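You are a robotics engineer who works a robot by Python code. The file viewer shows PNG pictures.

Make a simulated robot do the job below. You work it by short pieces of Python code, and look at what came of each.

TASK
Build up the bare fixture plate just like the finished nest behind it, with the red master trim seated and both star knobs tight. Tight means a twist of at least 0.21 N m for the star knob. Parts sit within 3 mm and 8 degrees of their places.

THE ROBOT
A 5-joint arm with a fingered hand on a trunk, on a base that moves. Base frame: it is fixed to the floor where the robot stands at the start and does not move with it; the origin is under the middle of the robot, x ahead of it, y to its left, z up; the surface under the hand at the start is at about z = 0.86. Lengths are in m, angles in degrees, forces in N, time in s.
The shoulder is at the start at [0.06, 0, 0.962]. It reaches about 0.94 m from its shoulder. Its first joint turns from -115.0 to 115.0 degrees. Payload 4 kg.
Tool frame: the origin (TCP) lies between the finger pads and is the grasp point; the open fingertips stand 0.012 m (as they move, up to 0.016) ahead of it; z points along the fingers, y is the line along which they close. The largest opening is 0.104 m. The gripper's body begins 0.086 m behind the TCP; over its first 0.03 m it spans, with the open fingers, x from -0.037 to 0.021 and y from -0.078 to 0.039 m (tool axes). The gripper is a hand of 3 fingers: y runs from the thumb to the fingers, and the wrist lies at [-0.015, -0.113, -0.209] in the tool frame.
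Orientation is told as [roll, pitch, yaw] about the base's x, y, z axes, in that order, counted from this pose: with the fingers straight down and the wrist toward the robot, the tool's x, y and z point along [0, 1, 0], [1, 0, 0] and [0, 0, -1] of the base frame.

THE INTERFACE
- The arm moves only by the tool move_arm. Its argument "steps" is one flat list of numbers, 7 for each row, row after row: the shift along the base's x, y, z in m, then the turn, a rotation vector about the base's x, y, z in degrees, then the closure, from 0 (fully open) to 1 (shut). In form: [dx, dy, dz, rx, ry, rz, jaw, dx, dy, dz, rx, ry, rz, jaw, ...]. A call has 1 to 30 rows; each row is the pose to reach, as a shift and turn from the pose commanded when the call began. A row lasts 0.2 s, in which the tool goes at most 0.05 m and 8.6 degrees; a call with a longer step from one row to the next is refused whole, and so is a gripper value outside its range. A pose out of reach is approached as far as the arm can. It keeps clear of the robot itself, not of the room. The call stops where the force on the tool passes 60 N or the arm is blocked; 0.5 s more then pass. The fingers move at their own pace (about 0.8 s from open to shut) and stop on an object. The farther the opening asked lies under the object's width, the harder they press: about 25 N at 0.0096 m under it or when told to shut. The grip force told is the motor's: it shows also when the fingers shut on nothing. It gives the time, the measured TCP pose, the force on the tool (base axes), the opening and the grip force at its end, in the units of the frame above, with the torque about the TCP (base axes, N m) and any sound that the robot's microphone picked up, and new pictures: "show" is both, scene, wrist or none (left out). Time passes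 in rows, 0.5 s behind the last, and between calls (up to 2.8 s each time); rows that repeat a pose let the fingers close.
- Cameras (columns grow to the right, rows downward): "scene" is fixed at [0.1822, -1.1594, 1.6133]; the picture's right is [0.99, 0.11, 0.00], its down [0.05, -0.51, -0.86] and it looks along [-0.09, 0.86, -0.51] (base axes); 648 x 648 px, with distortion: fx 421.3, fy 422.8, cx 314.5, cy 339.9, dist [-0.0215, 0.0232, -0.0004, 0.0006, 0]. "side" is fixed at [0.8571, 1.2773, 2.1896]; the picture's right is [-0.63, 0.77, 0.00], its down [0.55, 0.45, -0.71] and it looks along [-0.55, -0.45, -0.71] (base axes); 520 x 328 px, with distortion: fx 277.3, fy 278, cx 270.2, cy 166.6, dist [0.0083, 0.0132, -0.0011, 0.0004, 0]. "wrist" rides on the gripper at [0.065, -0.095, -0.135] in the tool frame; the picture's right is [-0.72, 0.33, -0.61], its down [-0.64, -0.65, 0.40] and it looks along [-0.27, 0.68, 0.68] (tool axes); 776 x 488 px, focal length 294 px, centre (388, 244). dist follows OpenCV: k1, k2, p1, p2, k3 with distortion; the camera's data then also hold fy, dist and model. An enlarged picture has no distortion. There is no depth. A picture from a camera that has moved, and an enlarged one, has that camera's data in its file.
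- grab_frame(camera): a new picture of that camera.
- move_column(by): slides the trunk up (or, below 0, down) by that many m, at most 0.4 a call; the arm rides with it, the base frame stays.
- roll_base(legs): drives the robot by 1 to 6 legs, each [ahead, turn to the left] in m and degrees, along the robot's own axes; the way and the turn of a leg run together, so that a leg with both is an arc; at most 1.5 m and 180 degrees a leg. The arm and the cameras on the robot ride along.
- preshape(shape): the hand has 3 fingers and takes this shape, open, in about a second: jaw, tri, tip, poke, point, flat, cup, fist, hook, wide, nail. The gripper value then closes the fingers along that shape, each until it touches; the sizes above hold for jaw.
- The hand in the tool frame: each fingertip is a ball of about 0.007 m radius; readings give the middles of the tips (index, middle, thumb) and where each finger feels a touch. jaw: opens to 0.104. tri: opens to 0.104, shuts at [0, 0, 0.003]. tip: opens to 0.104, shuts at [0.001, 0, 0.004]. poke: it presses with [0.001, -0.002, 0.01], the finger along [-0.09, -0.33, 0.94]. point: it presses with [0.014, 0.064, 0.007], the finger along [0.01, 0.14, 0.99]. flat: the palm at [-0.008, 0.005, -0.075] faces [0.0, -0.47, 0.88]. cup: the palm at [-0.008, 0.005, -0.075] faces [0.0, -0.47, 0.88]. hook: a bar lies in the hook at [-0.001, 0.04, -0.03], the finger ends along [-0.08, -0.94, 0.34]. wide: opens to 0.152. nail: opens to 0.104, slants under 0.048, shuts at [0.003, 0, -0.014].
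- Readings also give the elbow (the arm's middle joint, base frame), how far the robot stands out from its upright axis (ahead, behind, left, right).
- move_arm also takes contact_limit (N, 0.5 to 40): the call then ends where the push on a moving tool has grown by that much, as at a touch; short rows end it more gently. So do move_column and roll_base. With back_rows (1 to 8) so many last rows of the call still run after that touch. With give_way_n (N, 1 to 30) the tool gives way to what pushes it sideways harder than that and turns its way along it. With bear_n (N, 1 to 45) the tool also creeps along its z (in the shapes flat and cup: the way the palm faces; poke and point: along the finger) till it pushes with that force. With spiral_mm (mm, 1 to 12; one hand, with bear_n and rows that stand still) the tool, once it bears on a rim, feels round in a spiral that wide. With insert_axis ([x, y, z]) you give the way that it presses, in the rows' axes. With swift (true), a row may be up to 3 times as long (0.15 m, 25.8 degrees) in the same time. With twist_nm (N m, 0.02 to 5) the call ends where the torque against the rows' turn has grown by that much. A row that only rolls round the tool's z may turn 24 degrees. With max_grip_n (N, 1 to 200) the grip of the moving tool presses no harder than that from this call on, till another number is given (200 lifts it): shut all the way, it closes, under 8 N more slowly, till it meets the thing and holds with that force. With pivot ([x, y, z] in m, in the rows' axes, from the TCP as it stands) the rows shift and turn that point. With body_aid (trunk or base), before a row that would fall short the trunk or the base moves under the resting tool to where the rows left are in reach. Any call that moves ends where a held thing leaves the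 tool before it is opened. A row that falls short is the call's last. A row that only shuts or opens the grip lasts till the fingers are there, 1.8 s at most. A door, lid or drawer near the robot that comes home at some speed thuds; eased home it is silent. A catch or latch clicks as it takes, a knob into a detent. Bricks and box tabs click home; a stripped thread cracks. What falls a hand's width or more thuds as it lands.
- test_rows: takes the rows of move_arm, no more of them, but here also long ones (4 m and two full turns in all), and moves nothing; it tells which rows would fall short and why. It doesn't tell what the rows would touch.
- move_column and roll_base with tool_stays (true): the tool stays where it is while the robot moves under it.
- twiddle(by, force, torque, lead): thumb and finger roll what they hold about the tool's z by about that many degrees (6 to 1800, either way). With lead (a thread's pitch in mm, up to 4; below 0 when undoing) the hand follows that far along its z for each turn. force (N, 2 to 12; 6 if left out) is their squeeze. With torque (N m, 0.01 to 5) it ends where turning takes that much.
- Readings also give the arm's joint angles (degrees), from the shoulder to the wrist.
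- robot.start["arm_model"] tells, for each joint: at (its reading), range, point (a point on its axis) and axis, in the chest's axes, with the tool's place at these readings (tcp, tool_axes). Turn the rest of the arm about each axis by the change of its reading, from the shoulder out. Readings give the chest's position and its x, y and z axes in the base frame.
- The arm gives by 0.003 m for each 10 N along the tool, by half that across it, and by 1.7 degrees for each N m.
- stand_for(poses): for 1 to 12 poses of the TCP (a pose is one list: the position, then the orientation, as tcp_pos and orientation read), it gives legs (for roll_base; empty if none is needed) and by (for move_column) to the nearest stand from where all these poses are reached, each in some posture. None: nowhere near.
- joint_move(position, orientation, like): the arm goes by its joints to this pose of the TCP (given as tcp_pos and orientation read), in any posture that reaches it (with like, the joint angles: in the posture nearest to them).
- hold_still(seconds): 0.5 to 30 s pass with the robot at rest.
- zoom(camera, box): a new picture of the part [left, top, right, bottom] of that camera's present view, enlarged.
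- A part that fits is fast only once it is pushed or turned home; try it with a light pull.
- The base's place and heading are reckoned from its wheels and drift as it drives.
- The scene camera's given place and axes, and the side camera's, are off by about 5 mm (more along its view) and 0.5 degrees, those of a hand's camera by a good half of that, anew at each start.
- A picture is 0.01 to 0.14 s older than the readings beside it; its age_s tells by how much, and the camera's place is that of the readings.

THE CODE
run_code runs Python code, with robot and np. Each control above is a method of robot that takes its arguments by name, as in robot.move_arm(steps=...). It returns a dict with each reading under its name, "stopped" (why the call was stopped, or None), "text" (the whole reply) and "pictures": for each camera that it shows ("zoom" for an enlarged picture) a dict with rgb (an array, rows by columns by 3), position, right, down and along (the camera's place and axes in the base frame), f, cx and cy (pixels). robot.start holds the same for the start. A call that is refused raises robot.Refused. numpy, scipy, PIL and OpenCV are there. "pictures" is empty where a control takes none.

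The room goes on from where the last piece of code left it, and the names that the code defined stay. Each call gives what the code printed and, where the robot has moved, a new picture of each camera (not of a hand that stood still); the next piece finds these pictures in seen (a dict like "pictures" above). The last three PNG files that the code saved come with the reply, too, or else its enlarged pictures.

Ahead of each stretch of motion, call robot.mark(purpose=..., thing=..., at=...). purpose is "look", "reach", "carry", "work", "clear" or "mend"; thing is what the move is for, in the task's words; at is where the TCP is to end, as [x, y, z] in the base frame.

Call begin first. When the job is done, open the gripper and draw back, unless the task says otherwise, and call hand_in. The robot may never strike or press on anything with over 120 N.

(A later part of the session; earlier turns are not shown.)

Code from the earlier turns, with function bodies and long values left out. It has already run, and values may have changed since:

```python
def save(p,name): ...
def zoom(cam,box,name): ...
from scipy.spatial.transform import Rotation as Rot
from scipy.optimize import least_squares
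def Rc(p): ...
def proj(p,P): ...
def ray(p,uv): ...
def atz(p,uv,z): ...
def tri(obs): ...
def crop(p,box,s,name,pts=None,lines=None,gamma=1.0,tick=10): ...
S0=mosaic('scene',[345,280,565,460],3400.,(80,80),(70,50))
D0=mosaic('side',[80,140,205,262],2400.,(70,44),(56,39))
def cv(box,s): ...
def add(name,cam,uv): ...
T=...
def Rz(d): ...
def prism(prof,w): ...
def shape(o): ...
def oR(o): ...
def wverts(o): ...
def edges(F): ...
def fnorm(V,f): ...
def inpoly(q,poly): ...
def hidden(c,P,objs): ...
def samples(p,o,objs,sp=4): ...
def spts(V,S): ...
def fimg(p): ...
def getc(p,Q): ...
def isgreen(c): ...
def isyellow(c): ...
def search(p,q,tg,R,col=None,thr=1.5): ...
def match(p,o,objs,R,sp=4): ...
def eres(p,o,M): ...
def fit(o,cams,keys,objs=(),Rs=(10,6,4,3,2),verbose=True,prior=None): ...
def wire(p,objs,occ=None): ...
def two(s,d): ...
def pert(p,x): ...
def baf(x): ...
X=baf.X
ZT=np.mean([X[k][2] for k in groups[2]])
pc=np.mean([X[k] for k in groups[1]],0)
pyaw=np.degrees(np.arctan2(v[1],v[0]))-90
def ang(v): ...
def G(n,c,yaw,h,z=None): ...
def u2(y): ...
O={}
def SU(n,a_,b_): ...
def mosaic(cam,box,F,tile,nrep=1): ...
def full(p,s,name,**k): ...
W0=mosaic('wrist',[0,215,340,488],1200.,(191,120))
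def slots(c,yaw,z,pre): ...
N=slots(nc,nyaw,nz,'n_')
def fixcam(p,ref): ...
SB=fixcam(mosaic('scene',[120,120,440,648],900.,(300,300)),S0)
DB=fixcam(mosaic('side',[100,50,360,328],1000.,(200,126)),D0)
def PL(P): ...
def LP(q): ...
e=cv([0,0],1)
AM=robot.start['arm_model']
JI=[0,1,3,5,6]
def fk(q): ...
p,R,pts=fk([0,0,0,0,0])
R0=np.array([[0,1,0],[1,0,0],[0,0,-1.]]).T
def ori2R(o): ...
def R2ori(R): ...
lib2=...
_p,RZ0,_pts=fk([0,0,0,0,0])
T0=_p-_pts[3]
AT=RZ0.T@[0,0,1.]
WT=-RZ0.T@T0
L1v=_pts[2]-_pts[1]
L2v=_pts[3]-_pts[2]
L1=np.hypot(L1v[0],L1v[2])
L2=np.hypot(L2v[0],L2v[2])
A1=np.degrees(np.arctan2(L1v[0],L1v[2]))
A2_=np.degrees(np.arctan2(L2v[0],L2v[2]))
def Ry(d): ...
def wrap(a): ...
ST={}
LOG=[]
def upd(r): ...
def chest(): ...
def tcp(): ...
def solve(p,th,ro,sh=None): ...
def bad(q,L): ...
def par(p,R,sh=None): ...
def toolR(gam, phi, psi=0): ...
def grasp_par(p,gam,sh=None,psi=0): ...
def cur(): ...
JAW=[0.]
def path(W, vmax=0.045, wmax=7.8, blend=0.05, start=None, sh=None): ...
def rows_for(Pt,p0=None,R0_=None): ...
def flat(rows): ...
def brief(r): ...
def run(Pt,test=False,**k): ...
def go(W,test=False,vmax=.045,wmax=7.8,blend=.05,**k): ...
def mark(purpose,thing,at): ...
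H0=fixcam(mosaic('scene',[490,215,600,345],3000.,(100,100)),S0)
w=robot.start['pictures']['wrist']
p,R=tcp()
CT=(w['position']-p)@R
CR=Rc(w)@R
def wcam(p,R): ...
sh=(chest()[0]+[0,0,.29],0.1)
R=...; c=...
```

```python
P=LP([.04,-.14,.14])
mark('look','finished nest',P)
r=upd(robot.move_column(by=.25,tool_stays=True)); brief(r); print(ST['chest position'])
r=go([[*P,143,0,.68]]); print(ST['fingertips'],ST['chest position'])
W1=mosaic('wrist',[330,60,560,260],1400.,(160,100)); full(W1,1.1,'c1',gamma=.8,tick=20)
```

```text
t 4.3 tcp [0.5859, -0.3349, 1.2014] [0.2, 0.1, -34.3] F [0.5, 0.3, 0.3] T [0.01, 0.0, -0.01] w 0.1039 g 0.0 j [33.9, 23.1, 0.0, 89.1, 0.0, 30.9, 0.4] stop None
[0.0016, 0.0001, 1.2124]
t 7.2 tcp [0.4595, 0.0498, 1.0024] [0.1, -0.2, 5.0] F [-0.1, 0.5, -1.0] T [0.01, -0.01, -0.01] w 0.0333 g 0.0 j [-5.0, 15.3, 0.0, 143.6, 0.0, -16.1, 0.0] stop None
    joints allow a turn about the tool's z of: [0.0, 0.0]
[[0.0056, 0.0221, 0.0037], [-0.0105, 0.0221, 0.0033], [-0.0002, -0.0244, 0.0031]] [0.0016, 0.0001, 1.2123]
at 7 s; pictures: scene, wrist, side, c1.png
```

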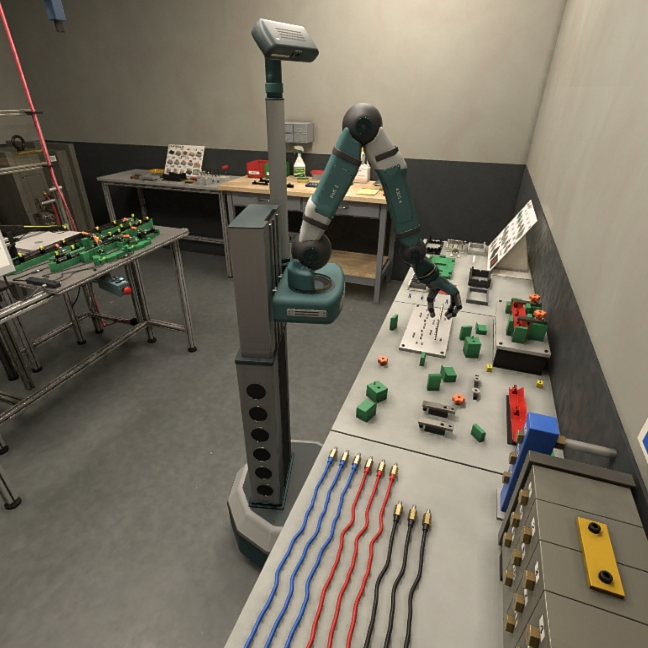

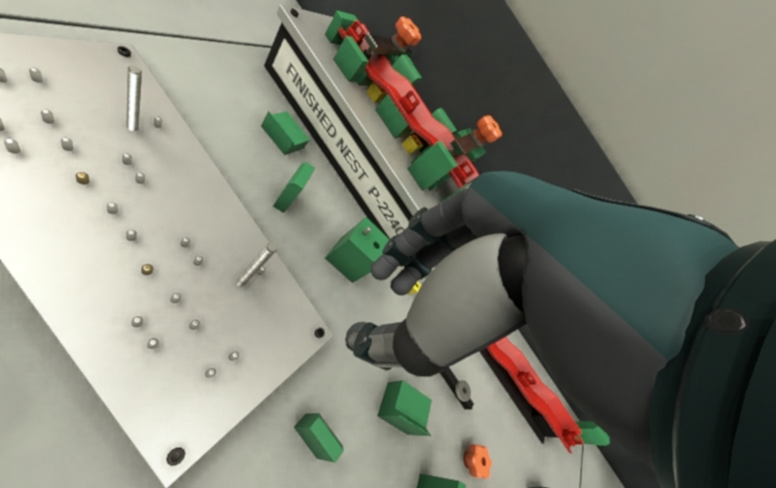

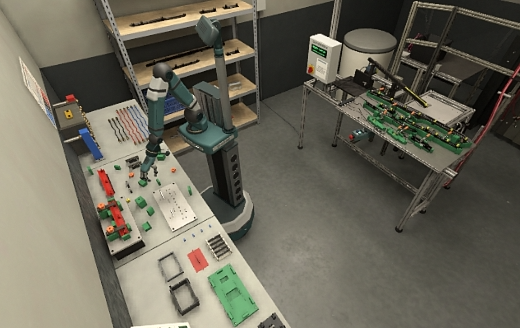

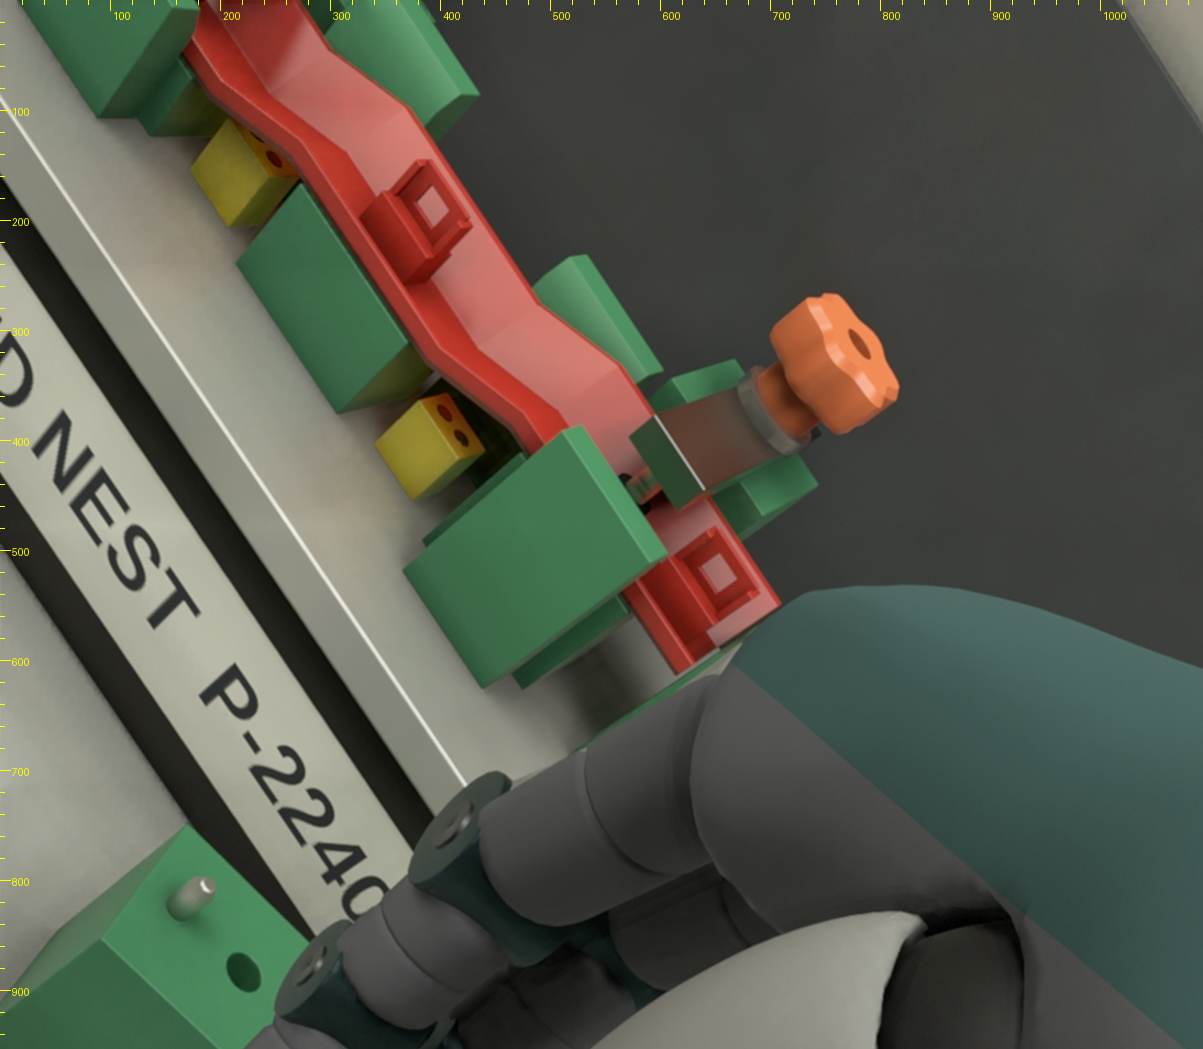

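```python
lib3=r'''
def fitcam(p,objs,occ,Rs=(40,20,10,5,3,2),sp=8,pts=None,sig=(30,30,30,3,3,3),verbose=True,mask=None):
    p0={k:p[k] for k in('position','right','down','along','f','cx','cy')}; x=np.zeros(6); fimg(p)
    for R in Rs:
        q=dict(p); q.update(pert(p0,x)); Ms=[(o,match(q,o,occ,R,sp)) for o in objs]; Ms=[(o,M) for o,M in Ms if M is not None]
        Ps=np.concatenate([spts(wverts(o)[0],M[0]) for o,M in Ms]); m=np.concatenate([M[1] for o,M in Ms]); n=np.concatenate([M[2] for o,M in Ms])
        def f(x):
            c=pert(p0,x); r=[((proj(c,Ps)-m)*n).sum(1),x/np.array(sig)]
            if pts is not None: r.append((proj(c,pts[0])-pts[1]).ravel()*2)
            return np.concatenate(r)
        r=least_squares(f,x,loss='cauchy',f_scale=max(R/4,.6)); x=r.x
    q=dict(p); q.update(pert(p0,x))
    if verbose: print('cam shift',x.round(2),'n',len(Ps),'med %.2f'%np.median(abs(r.fun)),'inl %.2f'%np.mean(abs(r.fun)<1.5))
    q['edges']=(Ps,m,n); return q
def cyl(p,c,r,z0,z1):
    t=np.radians(np.arange(0,361,20)); L=[]
    for z in(z0,z1): L.append(proj(p,np.c_[c[0]+r*np.cos(t),c[1]+r*np.sin(t),0*t+z]))
    a=np.radians(ang(np.array(c)-p['position'])+90)
    for s in(1,-1): L.append(proj(p,[[c[0]+s*r*np.cos(a),c[1]+s*r*np.sin(a),z] for z in(z0,z1)]))
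    return L
'''
open('lib3.py','w').write(lib3); exec(lib3)
for n in('G1','G3','G7','G11'): O[n].update(t=.0138,w=.0337,h=.0515,cx=.0038,cz=.0067)
for n in('G2','G10'): O[n].update(t=.0138,w=.0337,h=.0315,cx=.0038,cz=.0067)
S1=fixcam(mosaic('scene',[345,270,565,460],3400.,(80,80)),S0)
D1=fixcam(mosaic('side',[80,140,205,262],2400.,(70,44)),D0)
W1=mosaic('wrist',[0,0,620,488],1100.,(191,120)); P1=tcp()
allo=list(O.values())+list(N.values())
fit(O['G2'],[S0,D0],['x','y','yaw'],allo,Rs=(4,3,2))
W1f=fitcam(W1,[O[k] for k in('G2','G7','SL','SM','CH','G3')]+[N[k] for k in('fP','fN','sM')],allo,Rs=(60,40,20,10,5,3,2))
full(W1f,.55,'c1',lines=wire(W1f,allo),pts=proj(W1f,[X[k] for k in T]),tick=20)
```

```text
G2 x=410.4 y=-23.2 yaw=-14.0 | n [93, 52] med 0.18
cam shift [ 0.54 -8.16  0.32 -0.16  0.85 -0.14] n 784 med 0.52 inl 0.89
at 7 s; pictures: c1.png
```

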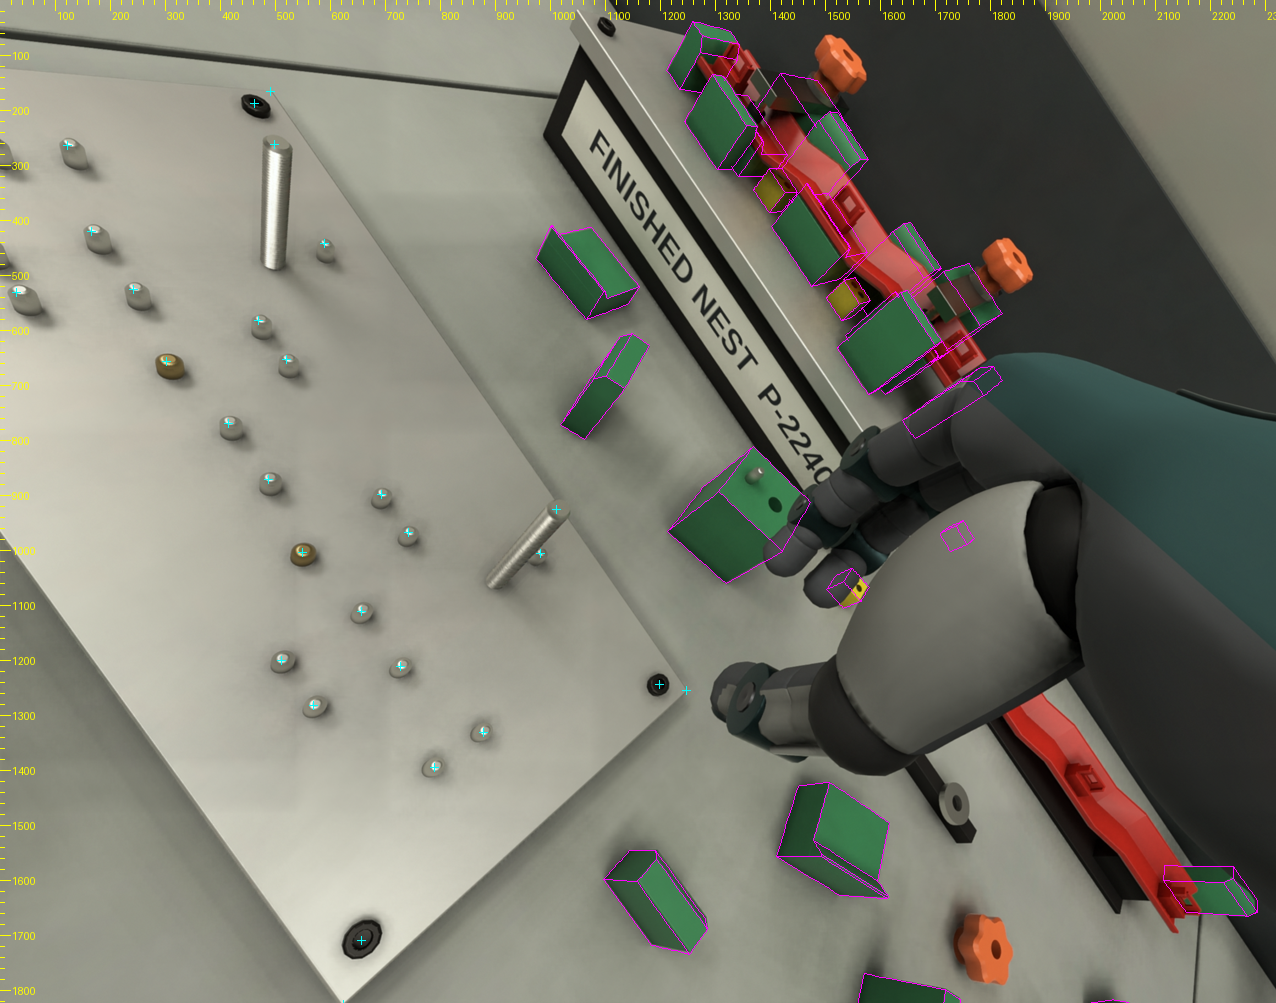

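```python
def circ(p,c,r):
    d=np.array(c)-p['position']; D=np.linalg.norm(d); d/=D; a=np.cross(d,[0,0,1.]); a/=np.linalg.norm(a); b=np.cross(d,a); t=np.radians(np.arange(0,361,15))
    return proj(p,c+r/np.sqrt(1-(r/D)**2)*(np.outer(np.cos(t),a)+np.outer(np.sin(t),b)))
def around(p,P,half,s,name,**k):
    u,v=proj(p,P)[0]; H,W=p['rgb'].shape[:2]; hx,hy=(half,half) if np.isscalar(half) else half; box=[int(u-hx),int(v-hy),int(u+hx),int(v+hy)]; crop(p,box,s,name,**k); return cv(box,s)
FT1=np.array(ST['fingertips']); p,R=P1
# TCP in W from the wrist camera with nominal mounting
Rw=Rc(W1f).T@CR; pw=W1f['position']-Rw@CT; print(pw-p,np.degrees(Rot.from_matrix(Rw@R.T).as_rotvec()))
tips=pw+FT1@Rw.T
for c,nm,h in((S1,'c1',130),(D1,'c2',90),(W1f,'c3',260)): around(c,pw+[0,0,.01 if c is not W1f else 0],h,500/h,nm,lines=[circ(c,t,.007) for t in tips],gamma=.6)
```

```text
[-0.0007 -0.0098 -0.0011] [-0.4563  0.8112 -0.1187]
at 7 s; pictures: c1.png, c2.png, c3.png
```

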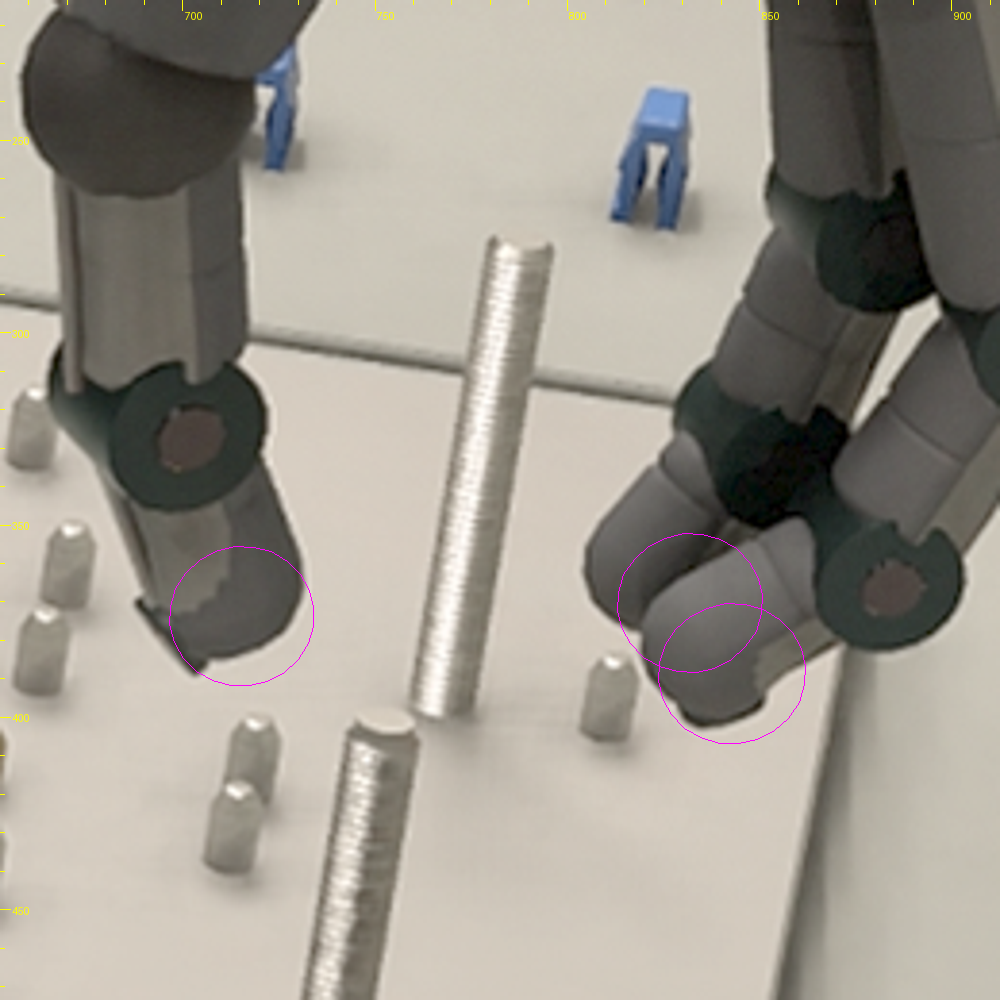

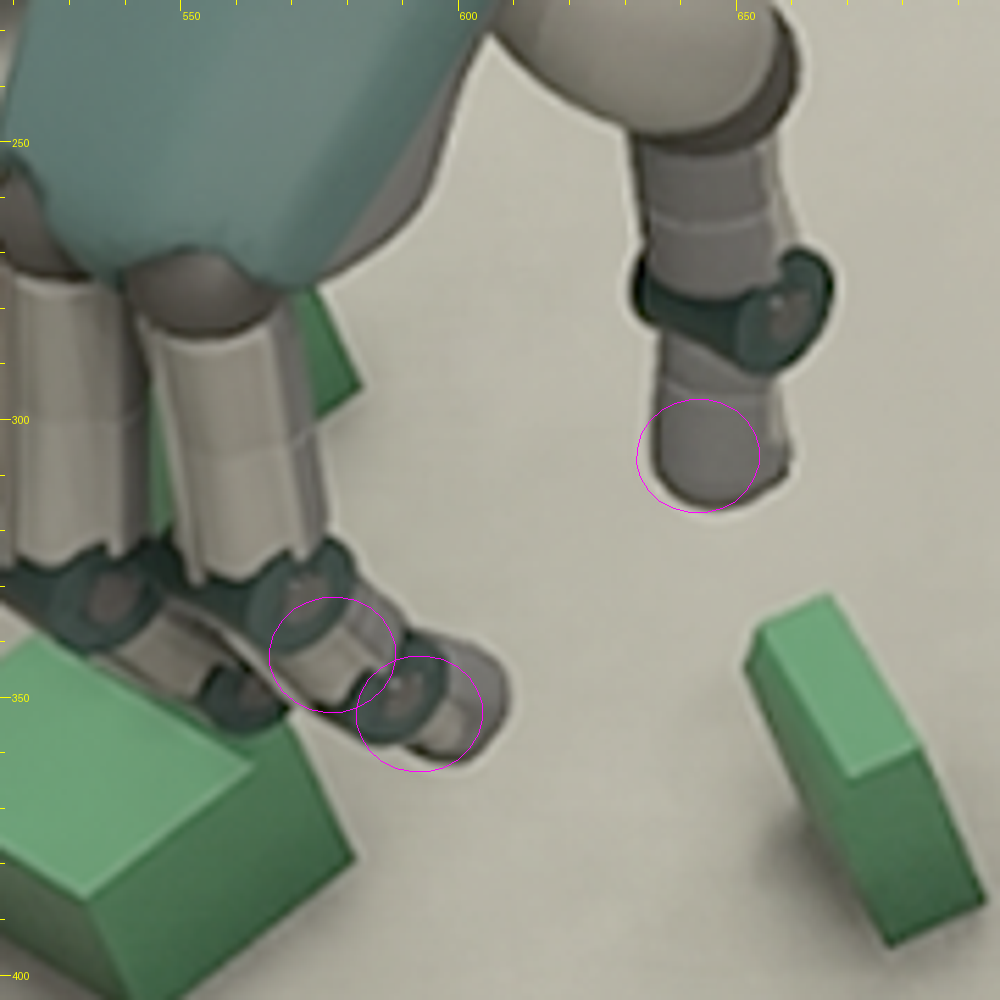

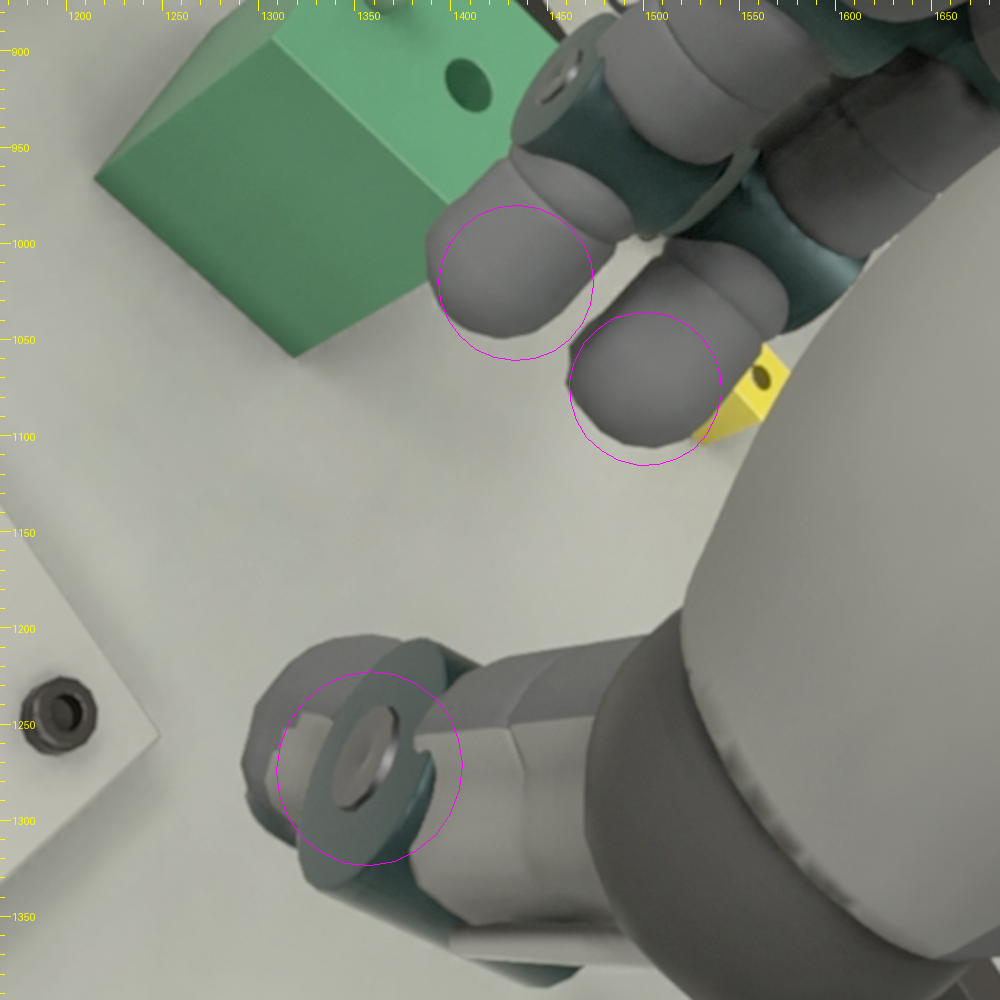

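```python
def box_at(c,P,half,s):
    u,v=proj(c,P)[0]; return cv([int(u-half),int(v-half)],s)
a=box_at(S1,pw+[0,0,.01],130,500/130); b=box_at(D1,pw+[0,0,.01],90,500/90); c_=box_at(W1f,pw,260,500/260)
obs=[(0,S1,a(655,562)),(0,D1,b(450,702)),(0,W1f,c_(504,260)),(1,S1,a(713,653)),(1,W1f,c_(645,370)),(2,S1,a(230,587)),(2,D1,b(713,452)),(2,W1f,c_(339,730))]
for i in range(3):
    Q,e=tri([(c,uv) for j,c,uv in obs if j==i]); print(i,(Q-tips[i])*1e3,np.round(np.array(e)*1e3,2))
W0f=dict(W0); W0f.update(pert(W0,[2,-11,0,0,0,0]))
W0f=fitcam(W0f,[O[k] for k in('G10','G11','Y2')],allo,Rs=(25,15,8,5,3,2),sp=4,sig=(5,5,5,1,1,1),pts=(np.array([X['W2']]),np.array([cv([0,0],.9)(102,792)])))
P0=(np.array(robot.start['tcp_pos']),ori2R(robot.start['orientation']))
CT0,CR0=CT.copy(),CR.copy()
U,_,Vt=np.linalg.svd(CR0); CR0=U@Vt
def camW(p,R,off,m):
    Ro=Rz(off[3]); pW=Ro@(p-pc)+pc+np.array(off[:3])*1e-3; RW=Ro@R
    M=CR0@Rot.from_rotvec(np.radians(m[3:])).as_matrix().T@RW.T
    return dict(position=pW+RW@(CT0+np.array(m[:3])*1e-3),right=M[0],down=M[1],along=M[2]),pW,RW
def f(x):
    r=[]
    for (p,R),Wf in((P0,W0f),(P1,W1f)):
        c,pW,RW=camW(p,R,x[:4],x[4:]); c=dict(Wf,**c); Ps,m,n=Wf['edges']; e=((proj(Wf,Ps)-m)*n).sum(1); k=abs(e)<1.5
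        r+=list((((proj(c,Ps)-m)*n).sum(1))[k]*3/np.sqrt(k.sum()))
    for i,cc,uv in obs:
        t=pW+RW@FT1[i]; r+=list(np.cross(t-cc['position'],ray(cc,uv))/.0007)
    return np.r_[r,x[4:]/np.array([3,3,3,.4,.4,.4])]
r=least_squares(f,np.zeros(10)); print(r.x,r.cost); OFF=r.x[:4]; MNT=r.x[4:]
for (p,R),Wf in((P0,W0f),(P1,W1f)):
    c,pW,RW=camW(p,R,OFF,MNT); print((c['position']-Wf['position'])*1e3,np.degrees(Rot.from_matrix(Rc(c).T@Rc(Wf)).as_rotvec()))
```

```text
0 [-2.6721  3.6112  2.915 ] [0.67 0.36 0.82]
1 [-1.1333  1.9054  1.8106] [0.83 0.83]
2 [-0.6321  3.764   1.8215] [0.51 0.73 0.73]
cam shift [108.22  24.63   3.71  -2.01  12.87  -2.11] n 159 med 0.77 inl 0.80
[-5.3018 -6.9032  0.8499  1.256   9.9101  8.097   1.1526  1.1269 -1.7651  2.3408] 575.3752711120079
[-94.1109 -14.6377  -3.9815] [  1.0849 -10.9477   1.0935]
[ 2.2553 10.2149 -0.1227] [-1.4097  0.1396 -0.9609]
at 7 s; pictures: none, as the robot has not moved
```

```python
e=cv([0,0],.9)
def pnp(p,Ps,uv,sig=(10,10,10,1,1,1)):
    r=least_squares(lambda x:np.r_[(proj(pert(p,x),Ps)-uv).ravel(),x/np.array(sig)],np.zeros(6),loss='soft_l1'); q=dict(p); q.update(pert(p,r.x)); print('pnp',r.x.round(2),r.fun[:-6].round(1)); return q
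def loc(o,v): return np.array([o['x'],o['y'],o['z']])+oR(o)@v
Ps=np.array([X['W2'],loc(O['Y2'],[.00685,.0085,.0165]),loc(O['Y2'],[.00685,-.0085,.0165]),loc(O['Y2'],[-.00685,-.0085,.0165]),loc(O['G11'],[-.0069,-.0168,.0515]),loc(O['G11'],[.0069,-.0168,0]),loc(O['G10'],[.0069,.0168,0]),loc(O['G10'],[-.0069,.0168,.0315])])
uv=np.array([e(*v) for v in[(102,792),(37,35),(108,63),(68,98),(1122,361),(1067,417),(786,806),(823,851)]])
W0f=pnp(W0,Ps,uv)
W0f=fitcam(W0f,[O[k] for k in('G10','G11','Y2')],allo,Rs=(4,3,2),sp=4,sig=(1,1,1,.2,.2,.2),pts=(Ps[:1],uv[:1]))
full(W0f,.9,'c3',lines=wire(W0f,list(O.values())),tick=20)
r=least_squares(f,np.zeros(10)); print(r.x,r.cost); OFF=r.x[:4]; MNT=r.x[4:]
for (p,R),Wf in((P0,W0f),(P1,W1f)):
    c,pW,RW=camW(p,R,OFF,MNT); print((c['position']-Wf['position'])*1e3,np.degrees(Rot.from_matrix(Rc(c).T@Rc(Wf)).as_rotvec()))
```

```text
pnp [  2.24 -11.6   -1.87   0.16   1.02   0.05] [ 0.1  0.2 -0.5 -0.9  2.3  0.1 -0.1  0.6 -0.4 -1.7 -0.   0.3 -0.9 -0.3  0.6  0.6]
cam shift [-0.68  1.96 -0.51 -0.22 -0.13 -0.02] n 375 med 0.19 inl 0.98
[-2.8493 -6.6586  0.8871  0.2658 -2.0619  1.5322  3.0836  0.4053 -0.4866  0.2358] 22.689831676688687
[-2.3352  0.8346  0.1703] [-0.1106 -0.2779 -0.0019]
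[-2.0689 -0.4956 -2.0603] [-0.0633 -0.4499  0.15  ]
at 7 s; pictures: c3.png
```

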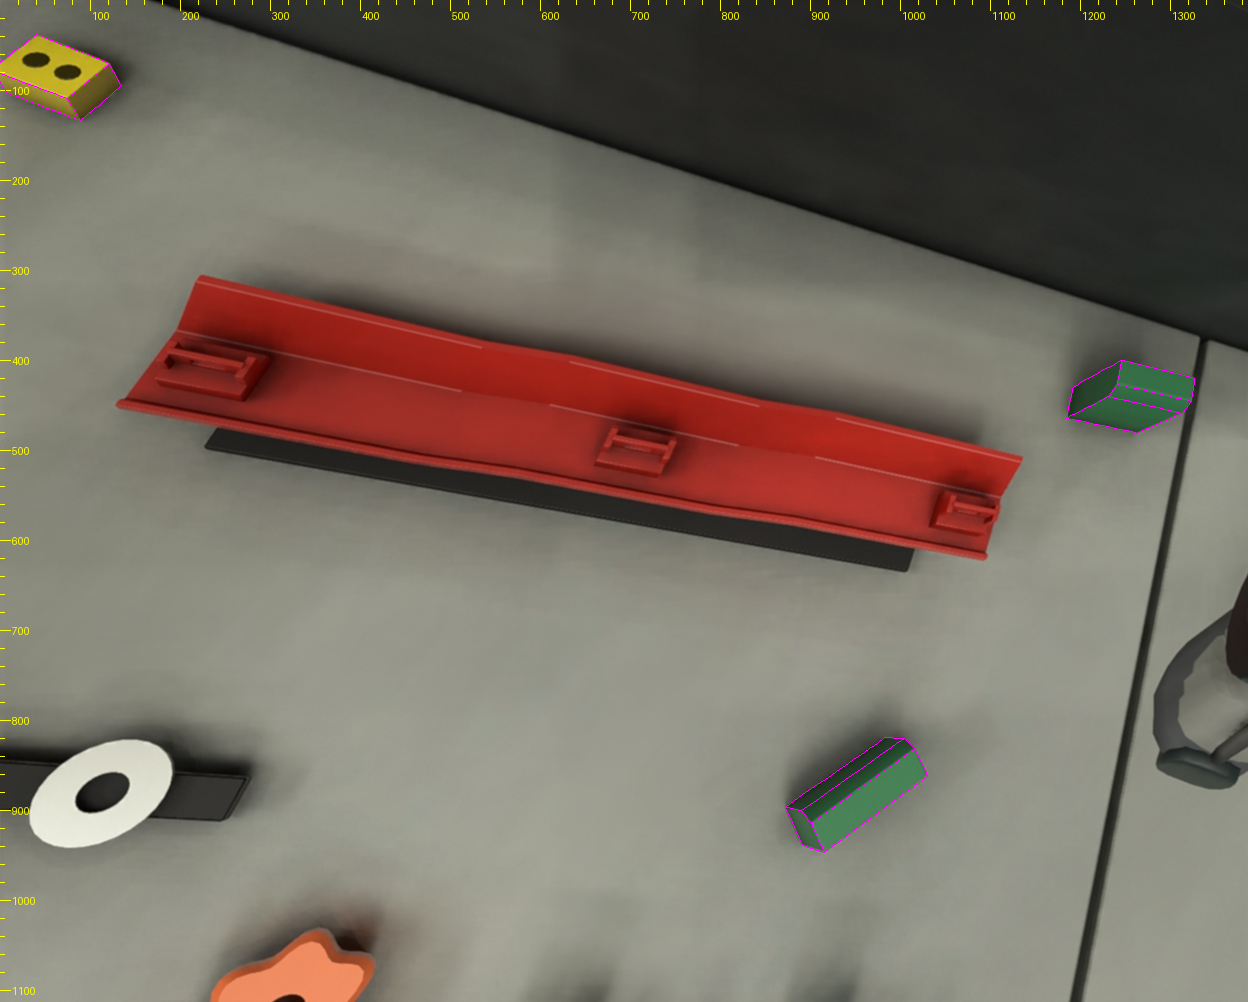

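```python
def camW(p,R,off,m,ex=(0,0,0)):
    Ro=Rot.from_rotvec(np.radians([ex[1],ex[2],0])).as_matrix()@Rz(off[3]); s=1+ex[0]*1e-3; pW=s*Ro@(p-pc)+pc+np.array(off[:3])*1e-3; RW=Ro@R
    M=CR0@Rot.from_rotvec(np.radians(m[3:])).as_matrix().T@RW.T
    return dict(position=pW+s*RW@(CT0+np.array(m[:3])*1e-3),right=M[0],down=M[1],along=M[2]),pW,RW
def f(x):
    r=[]
    for (p,R),Wf in((P0,W0f),(P1,W1f)):
        c,pW,RW=camW(p,R,x[:4],x[4:10],x[10:]); c=dict(Wf,**c); Ps,m,n=Wf['edges']; e=((proj(Wf,Ps)-m)*n).sum(1); k=abs(e)<1.5
        r+=list((((proj(c,Ps)-m)*n).sum(1))[k]*5/np.sqrt(k.sum()))
    for i,cc,uv in obs:
        t=pW+RW@FT1[i]; r+=list(np.cross(t-cc['position'],ray(cc,uv))/.0007)
    return np.r_[r,x[4:]/np.array([4,4,4,.6,.6,.6,3,.15,.15])]
r=least_squares(f,np.zeros(13)); print(r.x,r.cost); OFF=r.x[:4]; MNT=r.x[4:10]; EX=r.x[10:]
for (p,R),Wf in((P0,W0f),(P1,W1f)):
    c,pW,RW=camW(p,R,OFF,MNT,EX); print((c['position']-Wf['position'])*1e3,np.degrees(Rot.from_matrix(Rc(c).T@Rc(Wf)).as_rotvec()))
crop(S1,[1250,880,1600,1500],1.9,'c1',gamma=.7); crop(W1f,[1750,1230,2320,1750],2,'c2',gamma=.7); crop(W0f,[100,280,1200,660],1.2,'c3',gamma=.7)
```

```text
[-3.5646 -6.5478  1.2693  0.3209 -1.9659  2.0886  2.4006  0.4165 -0.4889  0.3076 -0.2129  0.1121  0.2202] 25.832092034309795
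[-0.3804 -0.0122 -0.0412] [ 0.0057 -0.047  -0.0186]
[-1.1374 -0.8208 -0.857 ] [ 0.0458 -0.2191  0.133 ]
at 7 s; pictures: c1.png, c2.png, c3.png
```

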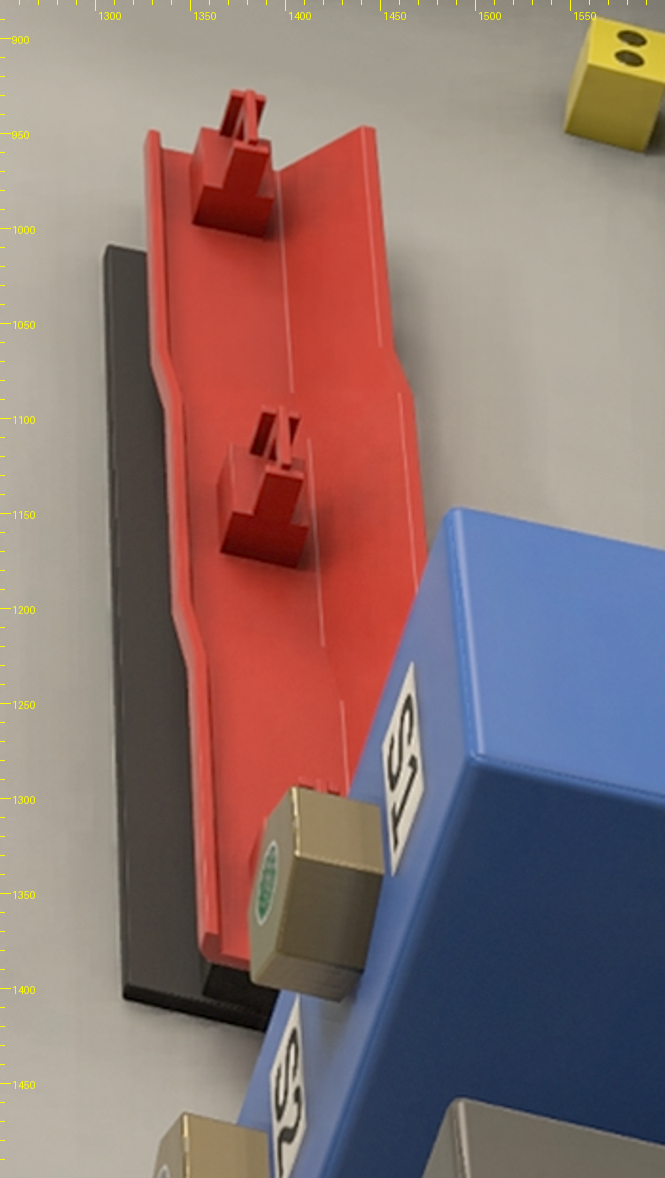

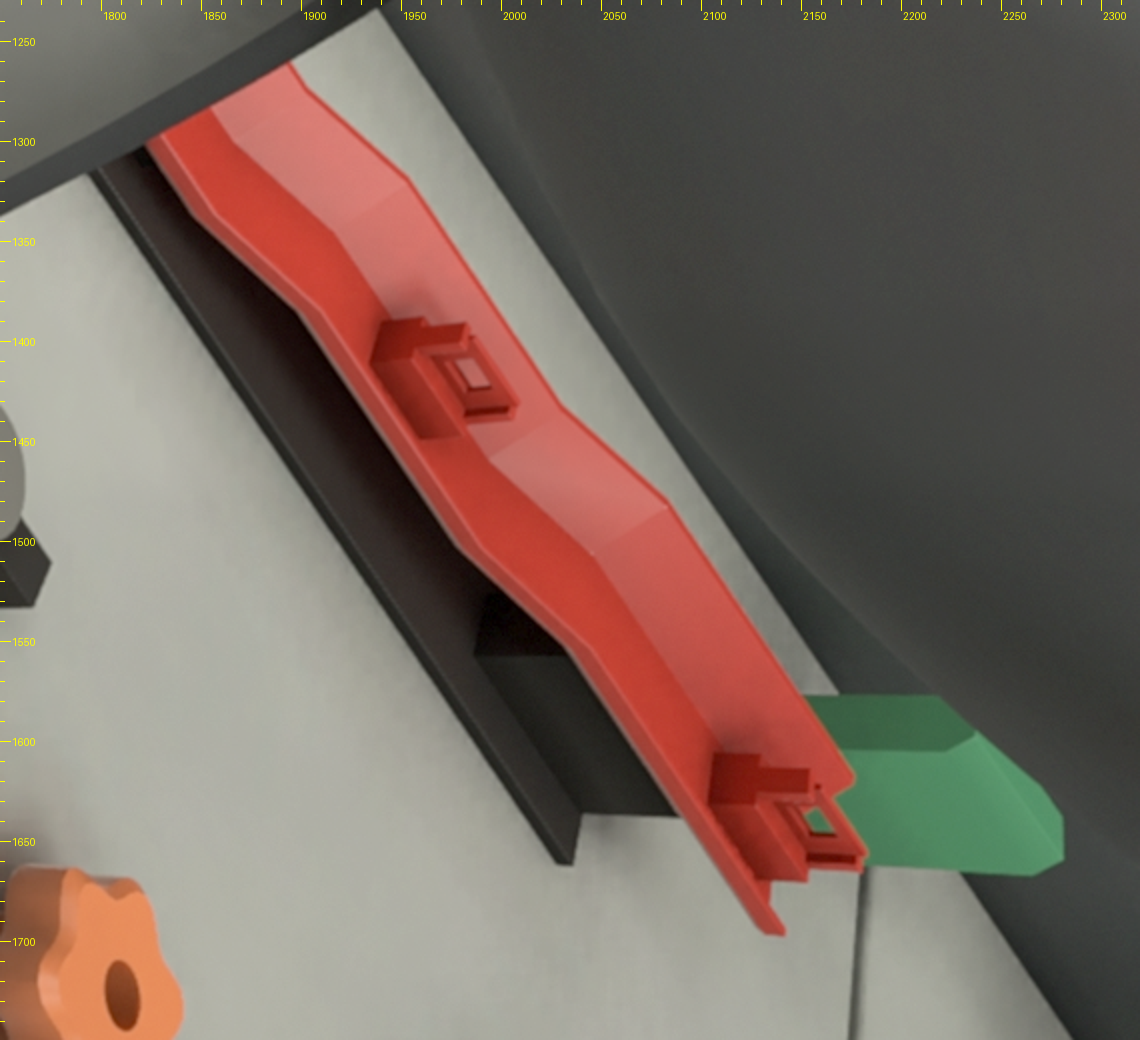

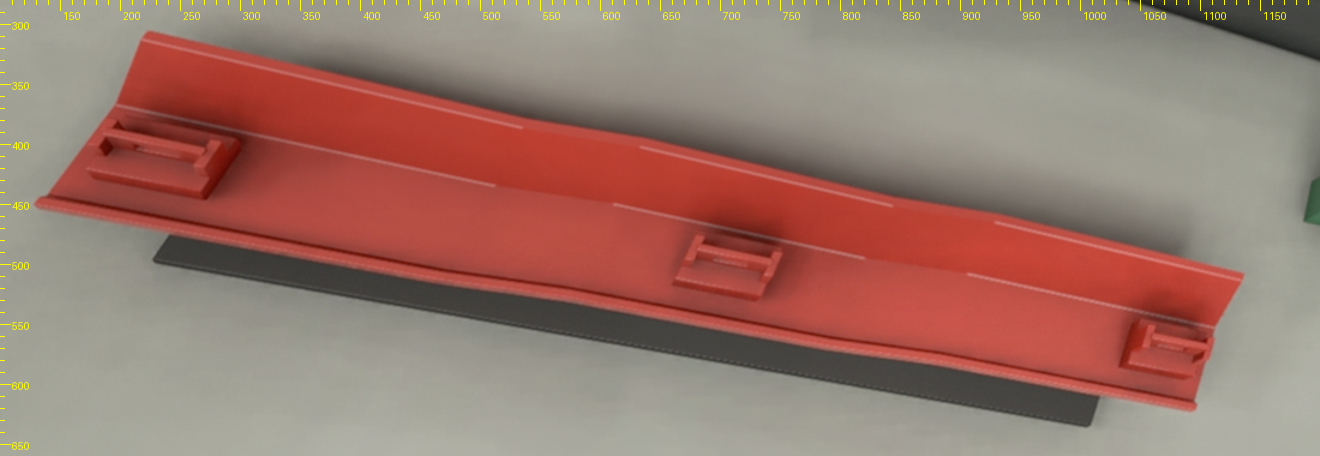

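```python
pW1=pw+np.array([-1.5,3.1,2.2])*1e-3; RW1=Rot.from_rotvec(np.radians([.11,.22,0])).as_matrix()@Rz(.32)@P1[1]
CT=(W1f['position']-pW1)@RW1; CR=Rc(W1f)@RW1; print(CT,CT0)
p,R=tcp(); b0=np.array([0,0,0.])
for turn in(75.2,):
    c=wcam(Rz(turn)@p,Rz(turn)@R); print(PL(c['position']))
    for v in(.197,.6,1.0):
        print(v,proj(c,[LP([-.13,v,-z]) for z in(0,.2,.4,.6,.86)]).round(0).tolist())
print('bench far end',PL(atz(dict(S0,f=421.3,cx=314.5,cy=339.9),(421,240),ZT)),' near shelf',[PL(atz(DB,v,0)) for v in[(570,263),(255,385)]])
print('other table legs',[PL(atz(DB,v,0)) for v in[(720,350),(842,342)]],[PL(atz(SB,v,0)) for v in[(156,491),(550,392),(237,338)]])
```

```text
[ 0.065  -0.0924 -0.1337] [ 0.0663 -0.0956 -0.1355]
[-0.4982  0.0568  0.2751]
0.197 [[499.0, 469.0], [397.0, 454.0], [338.0, 446.0], [300.0, 440.0], [267.0, 436.0]]
0.6 [[521.0, 261.0], [452.0, 288.0], [403.0, 307.0], [367.0, 320.0], [332.0, 334.0]]
1.0 [[530.0, 179.0], [478.0, 210.0], [437.0, 233.0], [405.0, 252.0], [372.0, 271.0]]
bench far end [-0.1794  1.0503  0.    ]  near shelf [array([-1.4947, -1.3782, -0.8608]), array([-0.3101, -1.4234, -0.8608])]
other table legs [array([-1.6314, -0.6866, -0.8608]), array([-1.9896, -0.4801, -0.8608])] [array([-1.6432,  0.7103, -0.8608]), array([-0.5812,  1.9205, -0.8608]), array([-2.0707,  1.9712, -0.8608])]
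at 7 s; pictures: none, as the robot has not moved
```

```python
p,R=tcp(); mark('look','bench legs, before driving along the bench',Rz(75.2)@p)
r=upd(robot.roll_base(legs=[[0,75.0]])); brief(r); print(ST['robot x, y, heading'],ST['stands out'],ST['chest position'],ST['chest axes'])
W2=mosaic('wrist',[150,100,650,488],600.,(388,244)); full(W2,1.2,'c1',gamma=.6,tick=20)
```

```text
t 10.9 tcp [0.0777, 0.4542, 1.0019] [0.0, -0.2, 79.1] F [0.2, -0.3, 0.6] T [0.01, -0.03, -0.02] w 0.0331 g 0.1 j [-5.0, 15.3, 0.0, 143.6, 0.0, -16.2, 0.0] stop None
[-0.0015, 0.0031, 74.4] [0.521, 0.286, 0.326, 0.326] [0.0015, 0.0002, 1.2123] [[0.2732, 0.962, -0.0001], [-0.962, 0.2732, -0.0001], [-0.0001, 0.0001, 1.0]]
at 11 s; pictures: scene, wrist, side, c1.png
```

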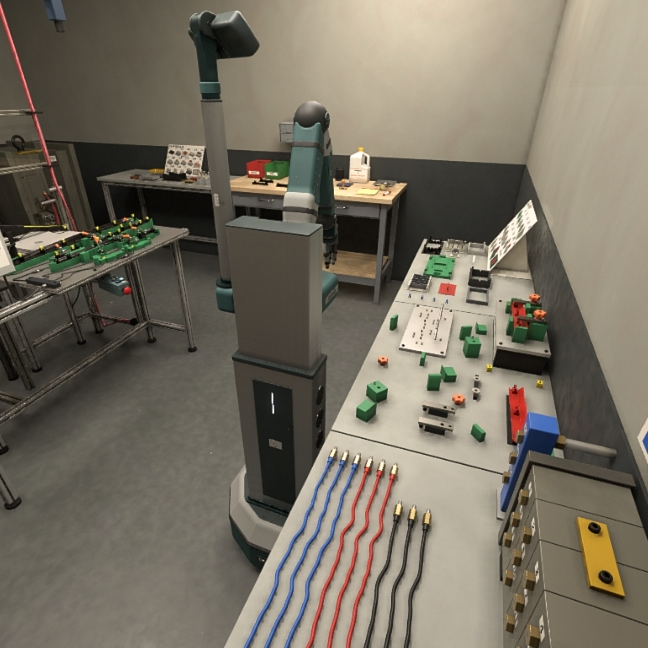

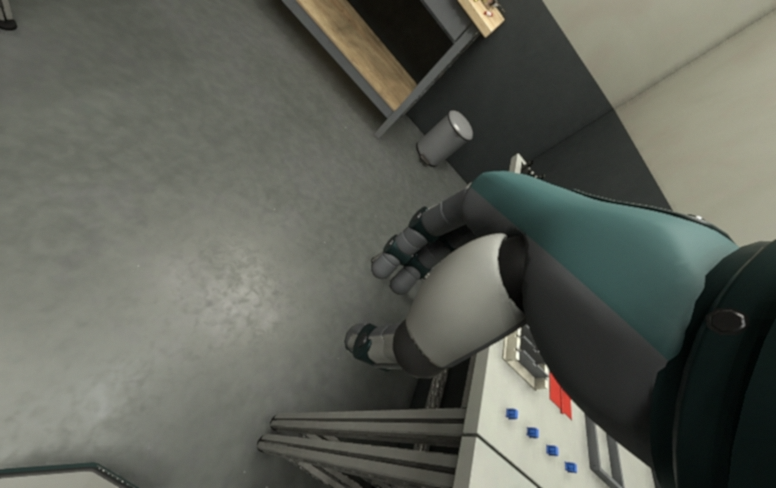

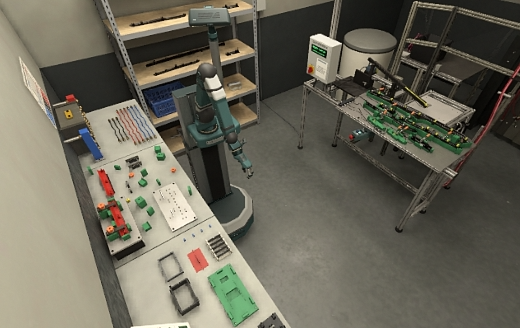

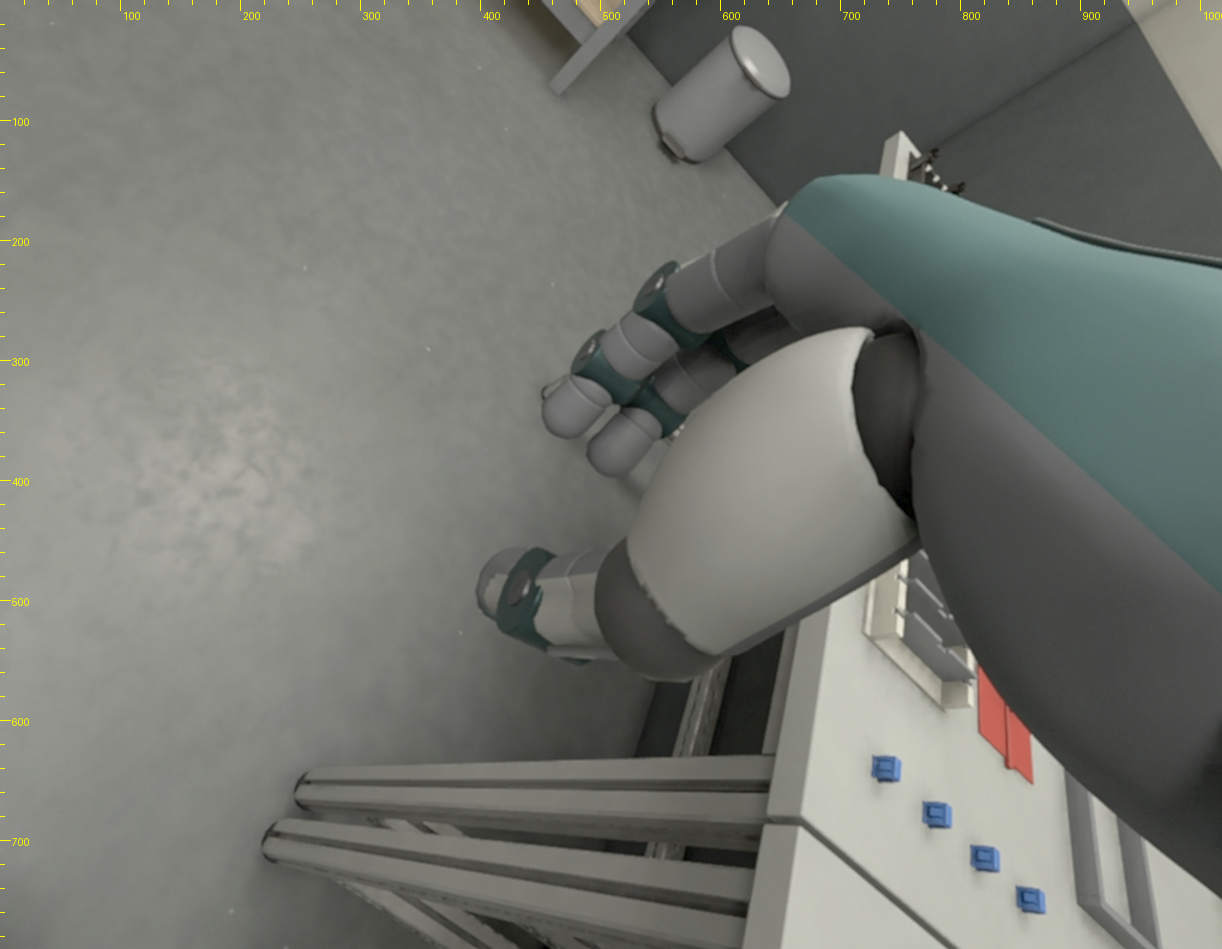

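```python
def chest():
    A=np.array(ST['chest axes'],float); h=ang(A[0]); return np.array(ST['chest position'])+Rz(h)@[.06,0,0],h
# odometry -> W : pW = Rz(a)@p + t
OD={'a':.32}; OD['t']=pW1-Rz(.32)@P1[0]
def o2w(p): return Rz(OD['a'])@np.array(p)+OD['t']
def w2o(p): return Rz(-OD['a'])@(np.array(p)-OD['t'])
def toolW():
    p,R=tcp(); return o2w(p),Rz(OD['a'])@R
def setW(m):
    c=wcam(*toolW()); m=dict(m); m.update({k:c[k] for k in('position','right','down','along')}); return m
def basePL():
    return PL(o2w(ST['chest position']))[:2],chest()[1]+OD['a']-pyaw
W2w=setW(W2); e=cv([0,0],1.2)
print('feet',[PL(atz(W2w,e(*v),0)) for v in[(297,793),(263,846)]])
print('edge',[PL(atz(W2w,e(*v),ZT)) for v in[(830,606),(802,821),(785,945)]])
print('leg tops',[PL(atz(W2w,e(*v),ZT-.035)) for v in[(772,757),(766,822),(756,870),(745,935)]])
print('base front',[PL(atz(wcam(*toolW()),v,.2))[:2]-basePL()[0] for v in[(0,470),(95,463),(137,487)]])
print(basePL())
# manifold and wall
SM_=fixcam(mosaic('scene',[470,380,648,648],900.,(268,268)),S0); full(SM_,1.6,'c1',gamma=.7)
DM_=fixcam(mosaic('side',[40,85,125,185],1500.,(120,76)),D0); full(DM_,1.5,'c2',gamma=.7)
```

```text
feet [array([-0.1313,  0.2155, -0.8608]), array([-0.1319,  0.1493, -0.8608])]
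edge [array([-0.1734,  0.3238,  0.    ]), array([-0.1686,  0.1991,  0.    ]), array([-0.1671,  0.1462,  0.    ])]
leg tops [array([-0.1604,  0.2367, -0.035 ]), array([-0.1554,  0.2037, -0.035 ]), array([-0.1561,  0.1795, -0.035 ]), array([-0.1552,  0.1506, -0.035 ])]
base front [array([-0.1846,  0.2194]), array([-0.0734,  0.2811]), array([0.0222, 0.2806])]
(array([-0.3901, -0.3134]), np.float64(89.2482878055299))
at 11 s; pictures: c1.png, c2.png
```

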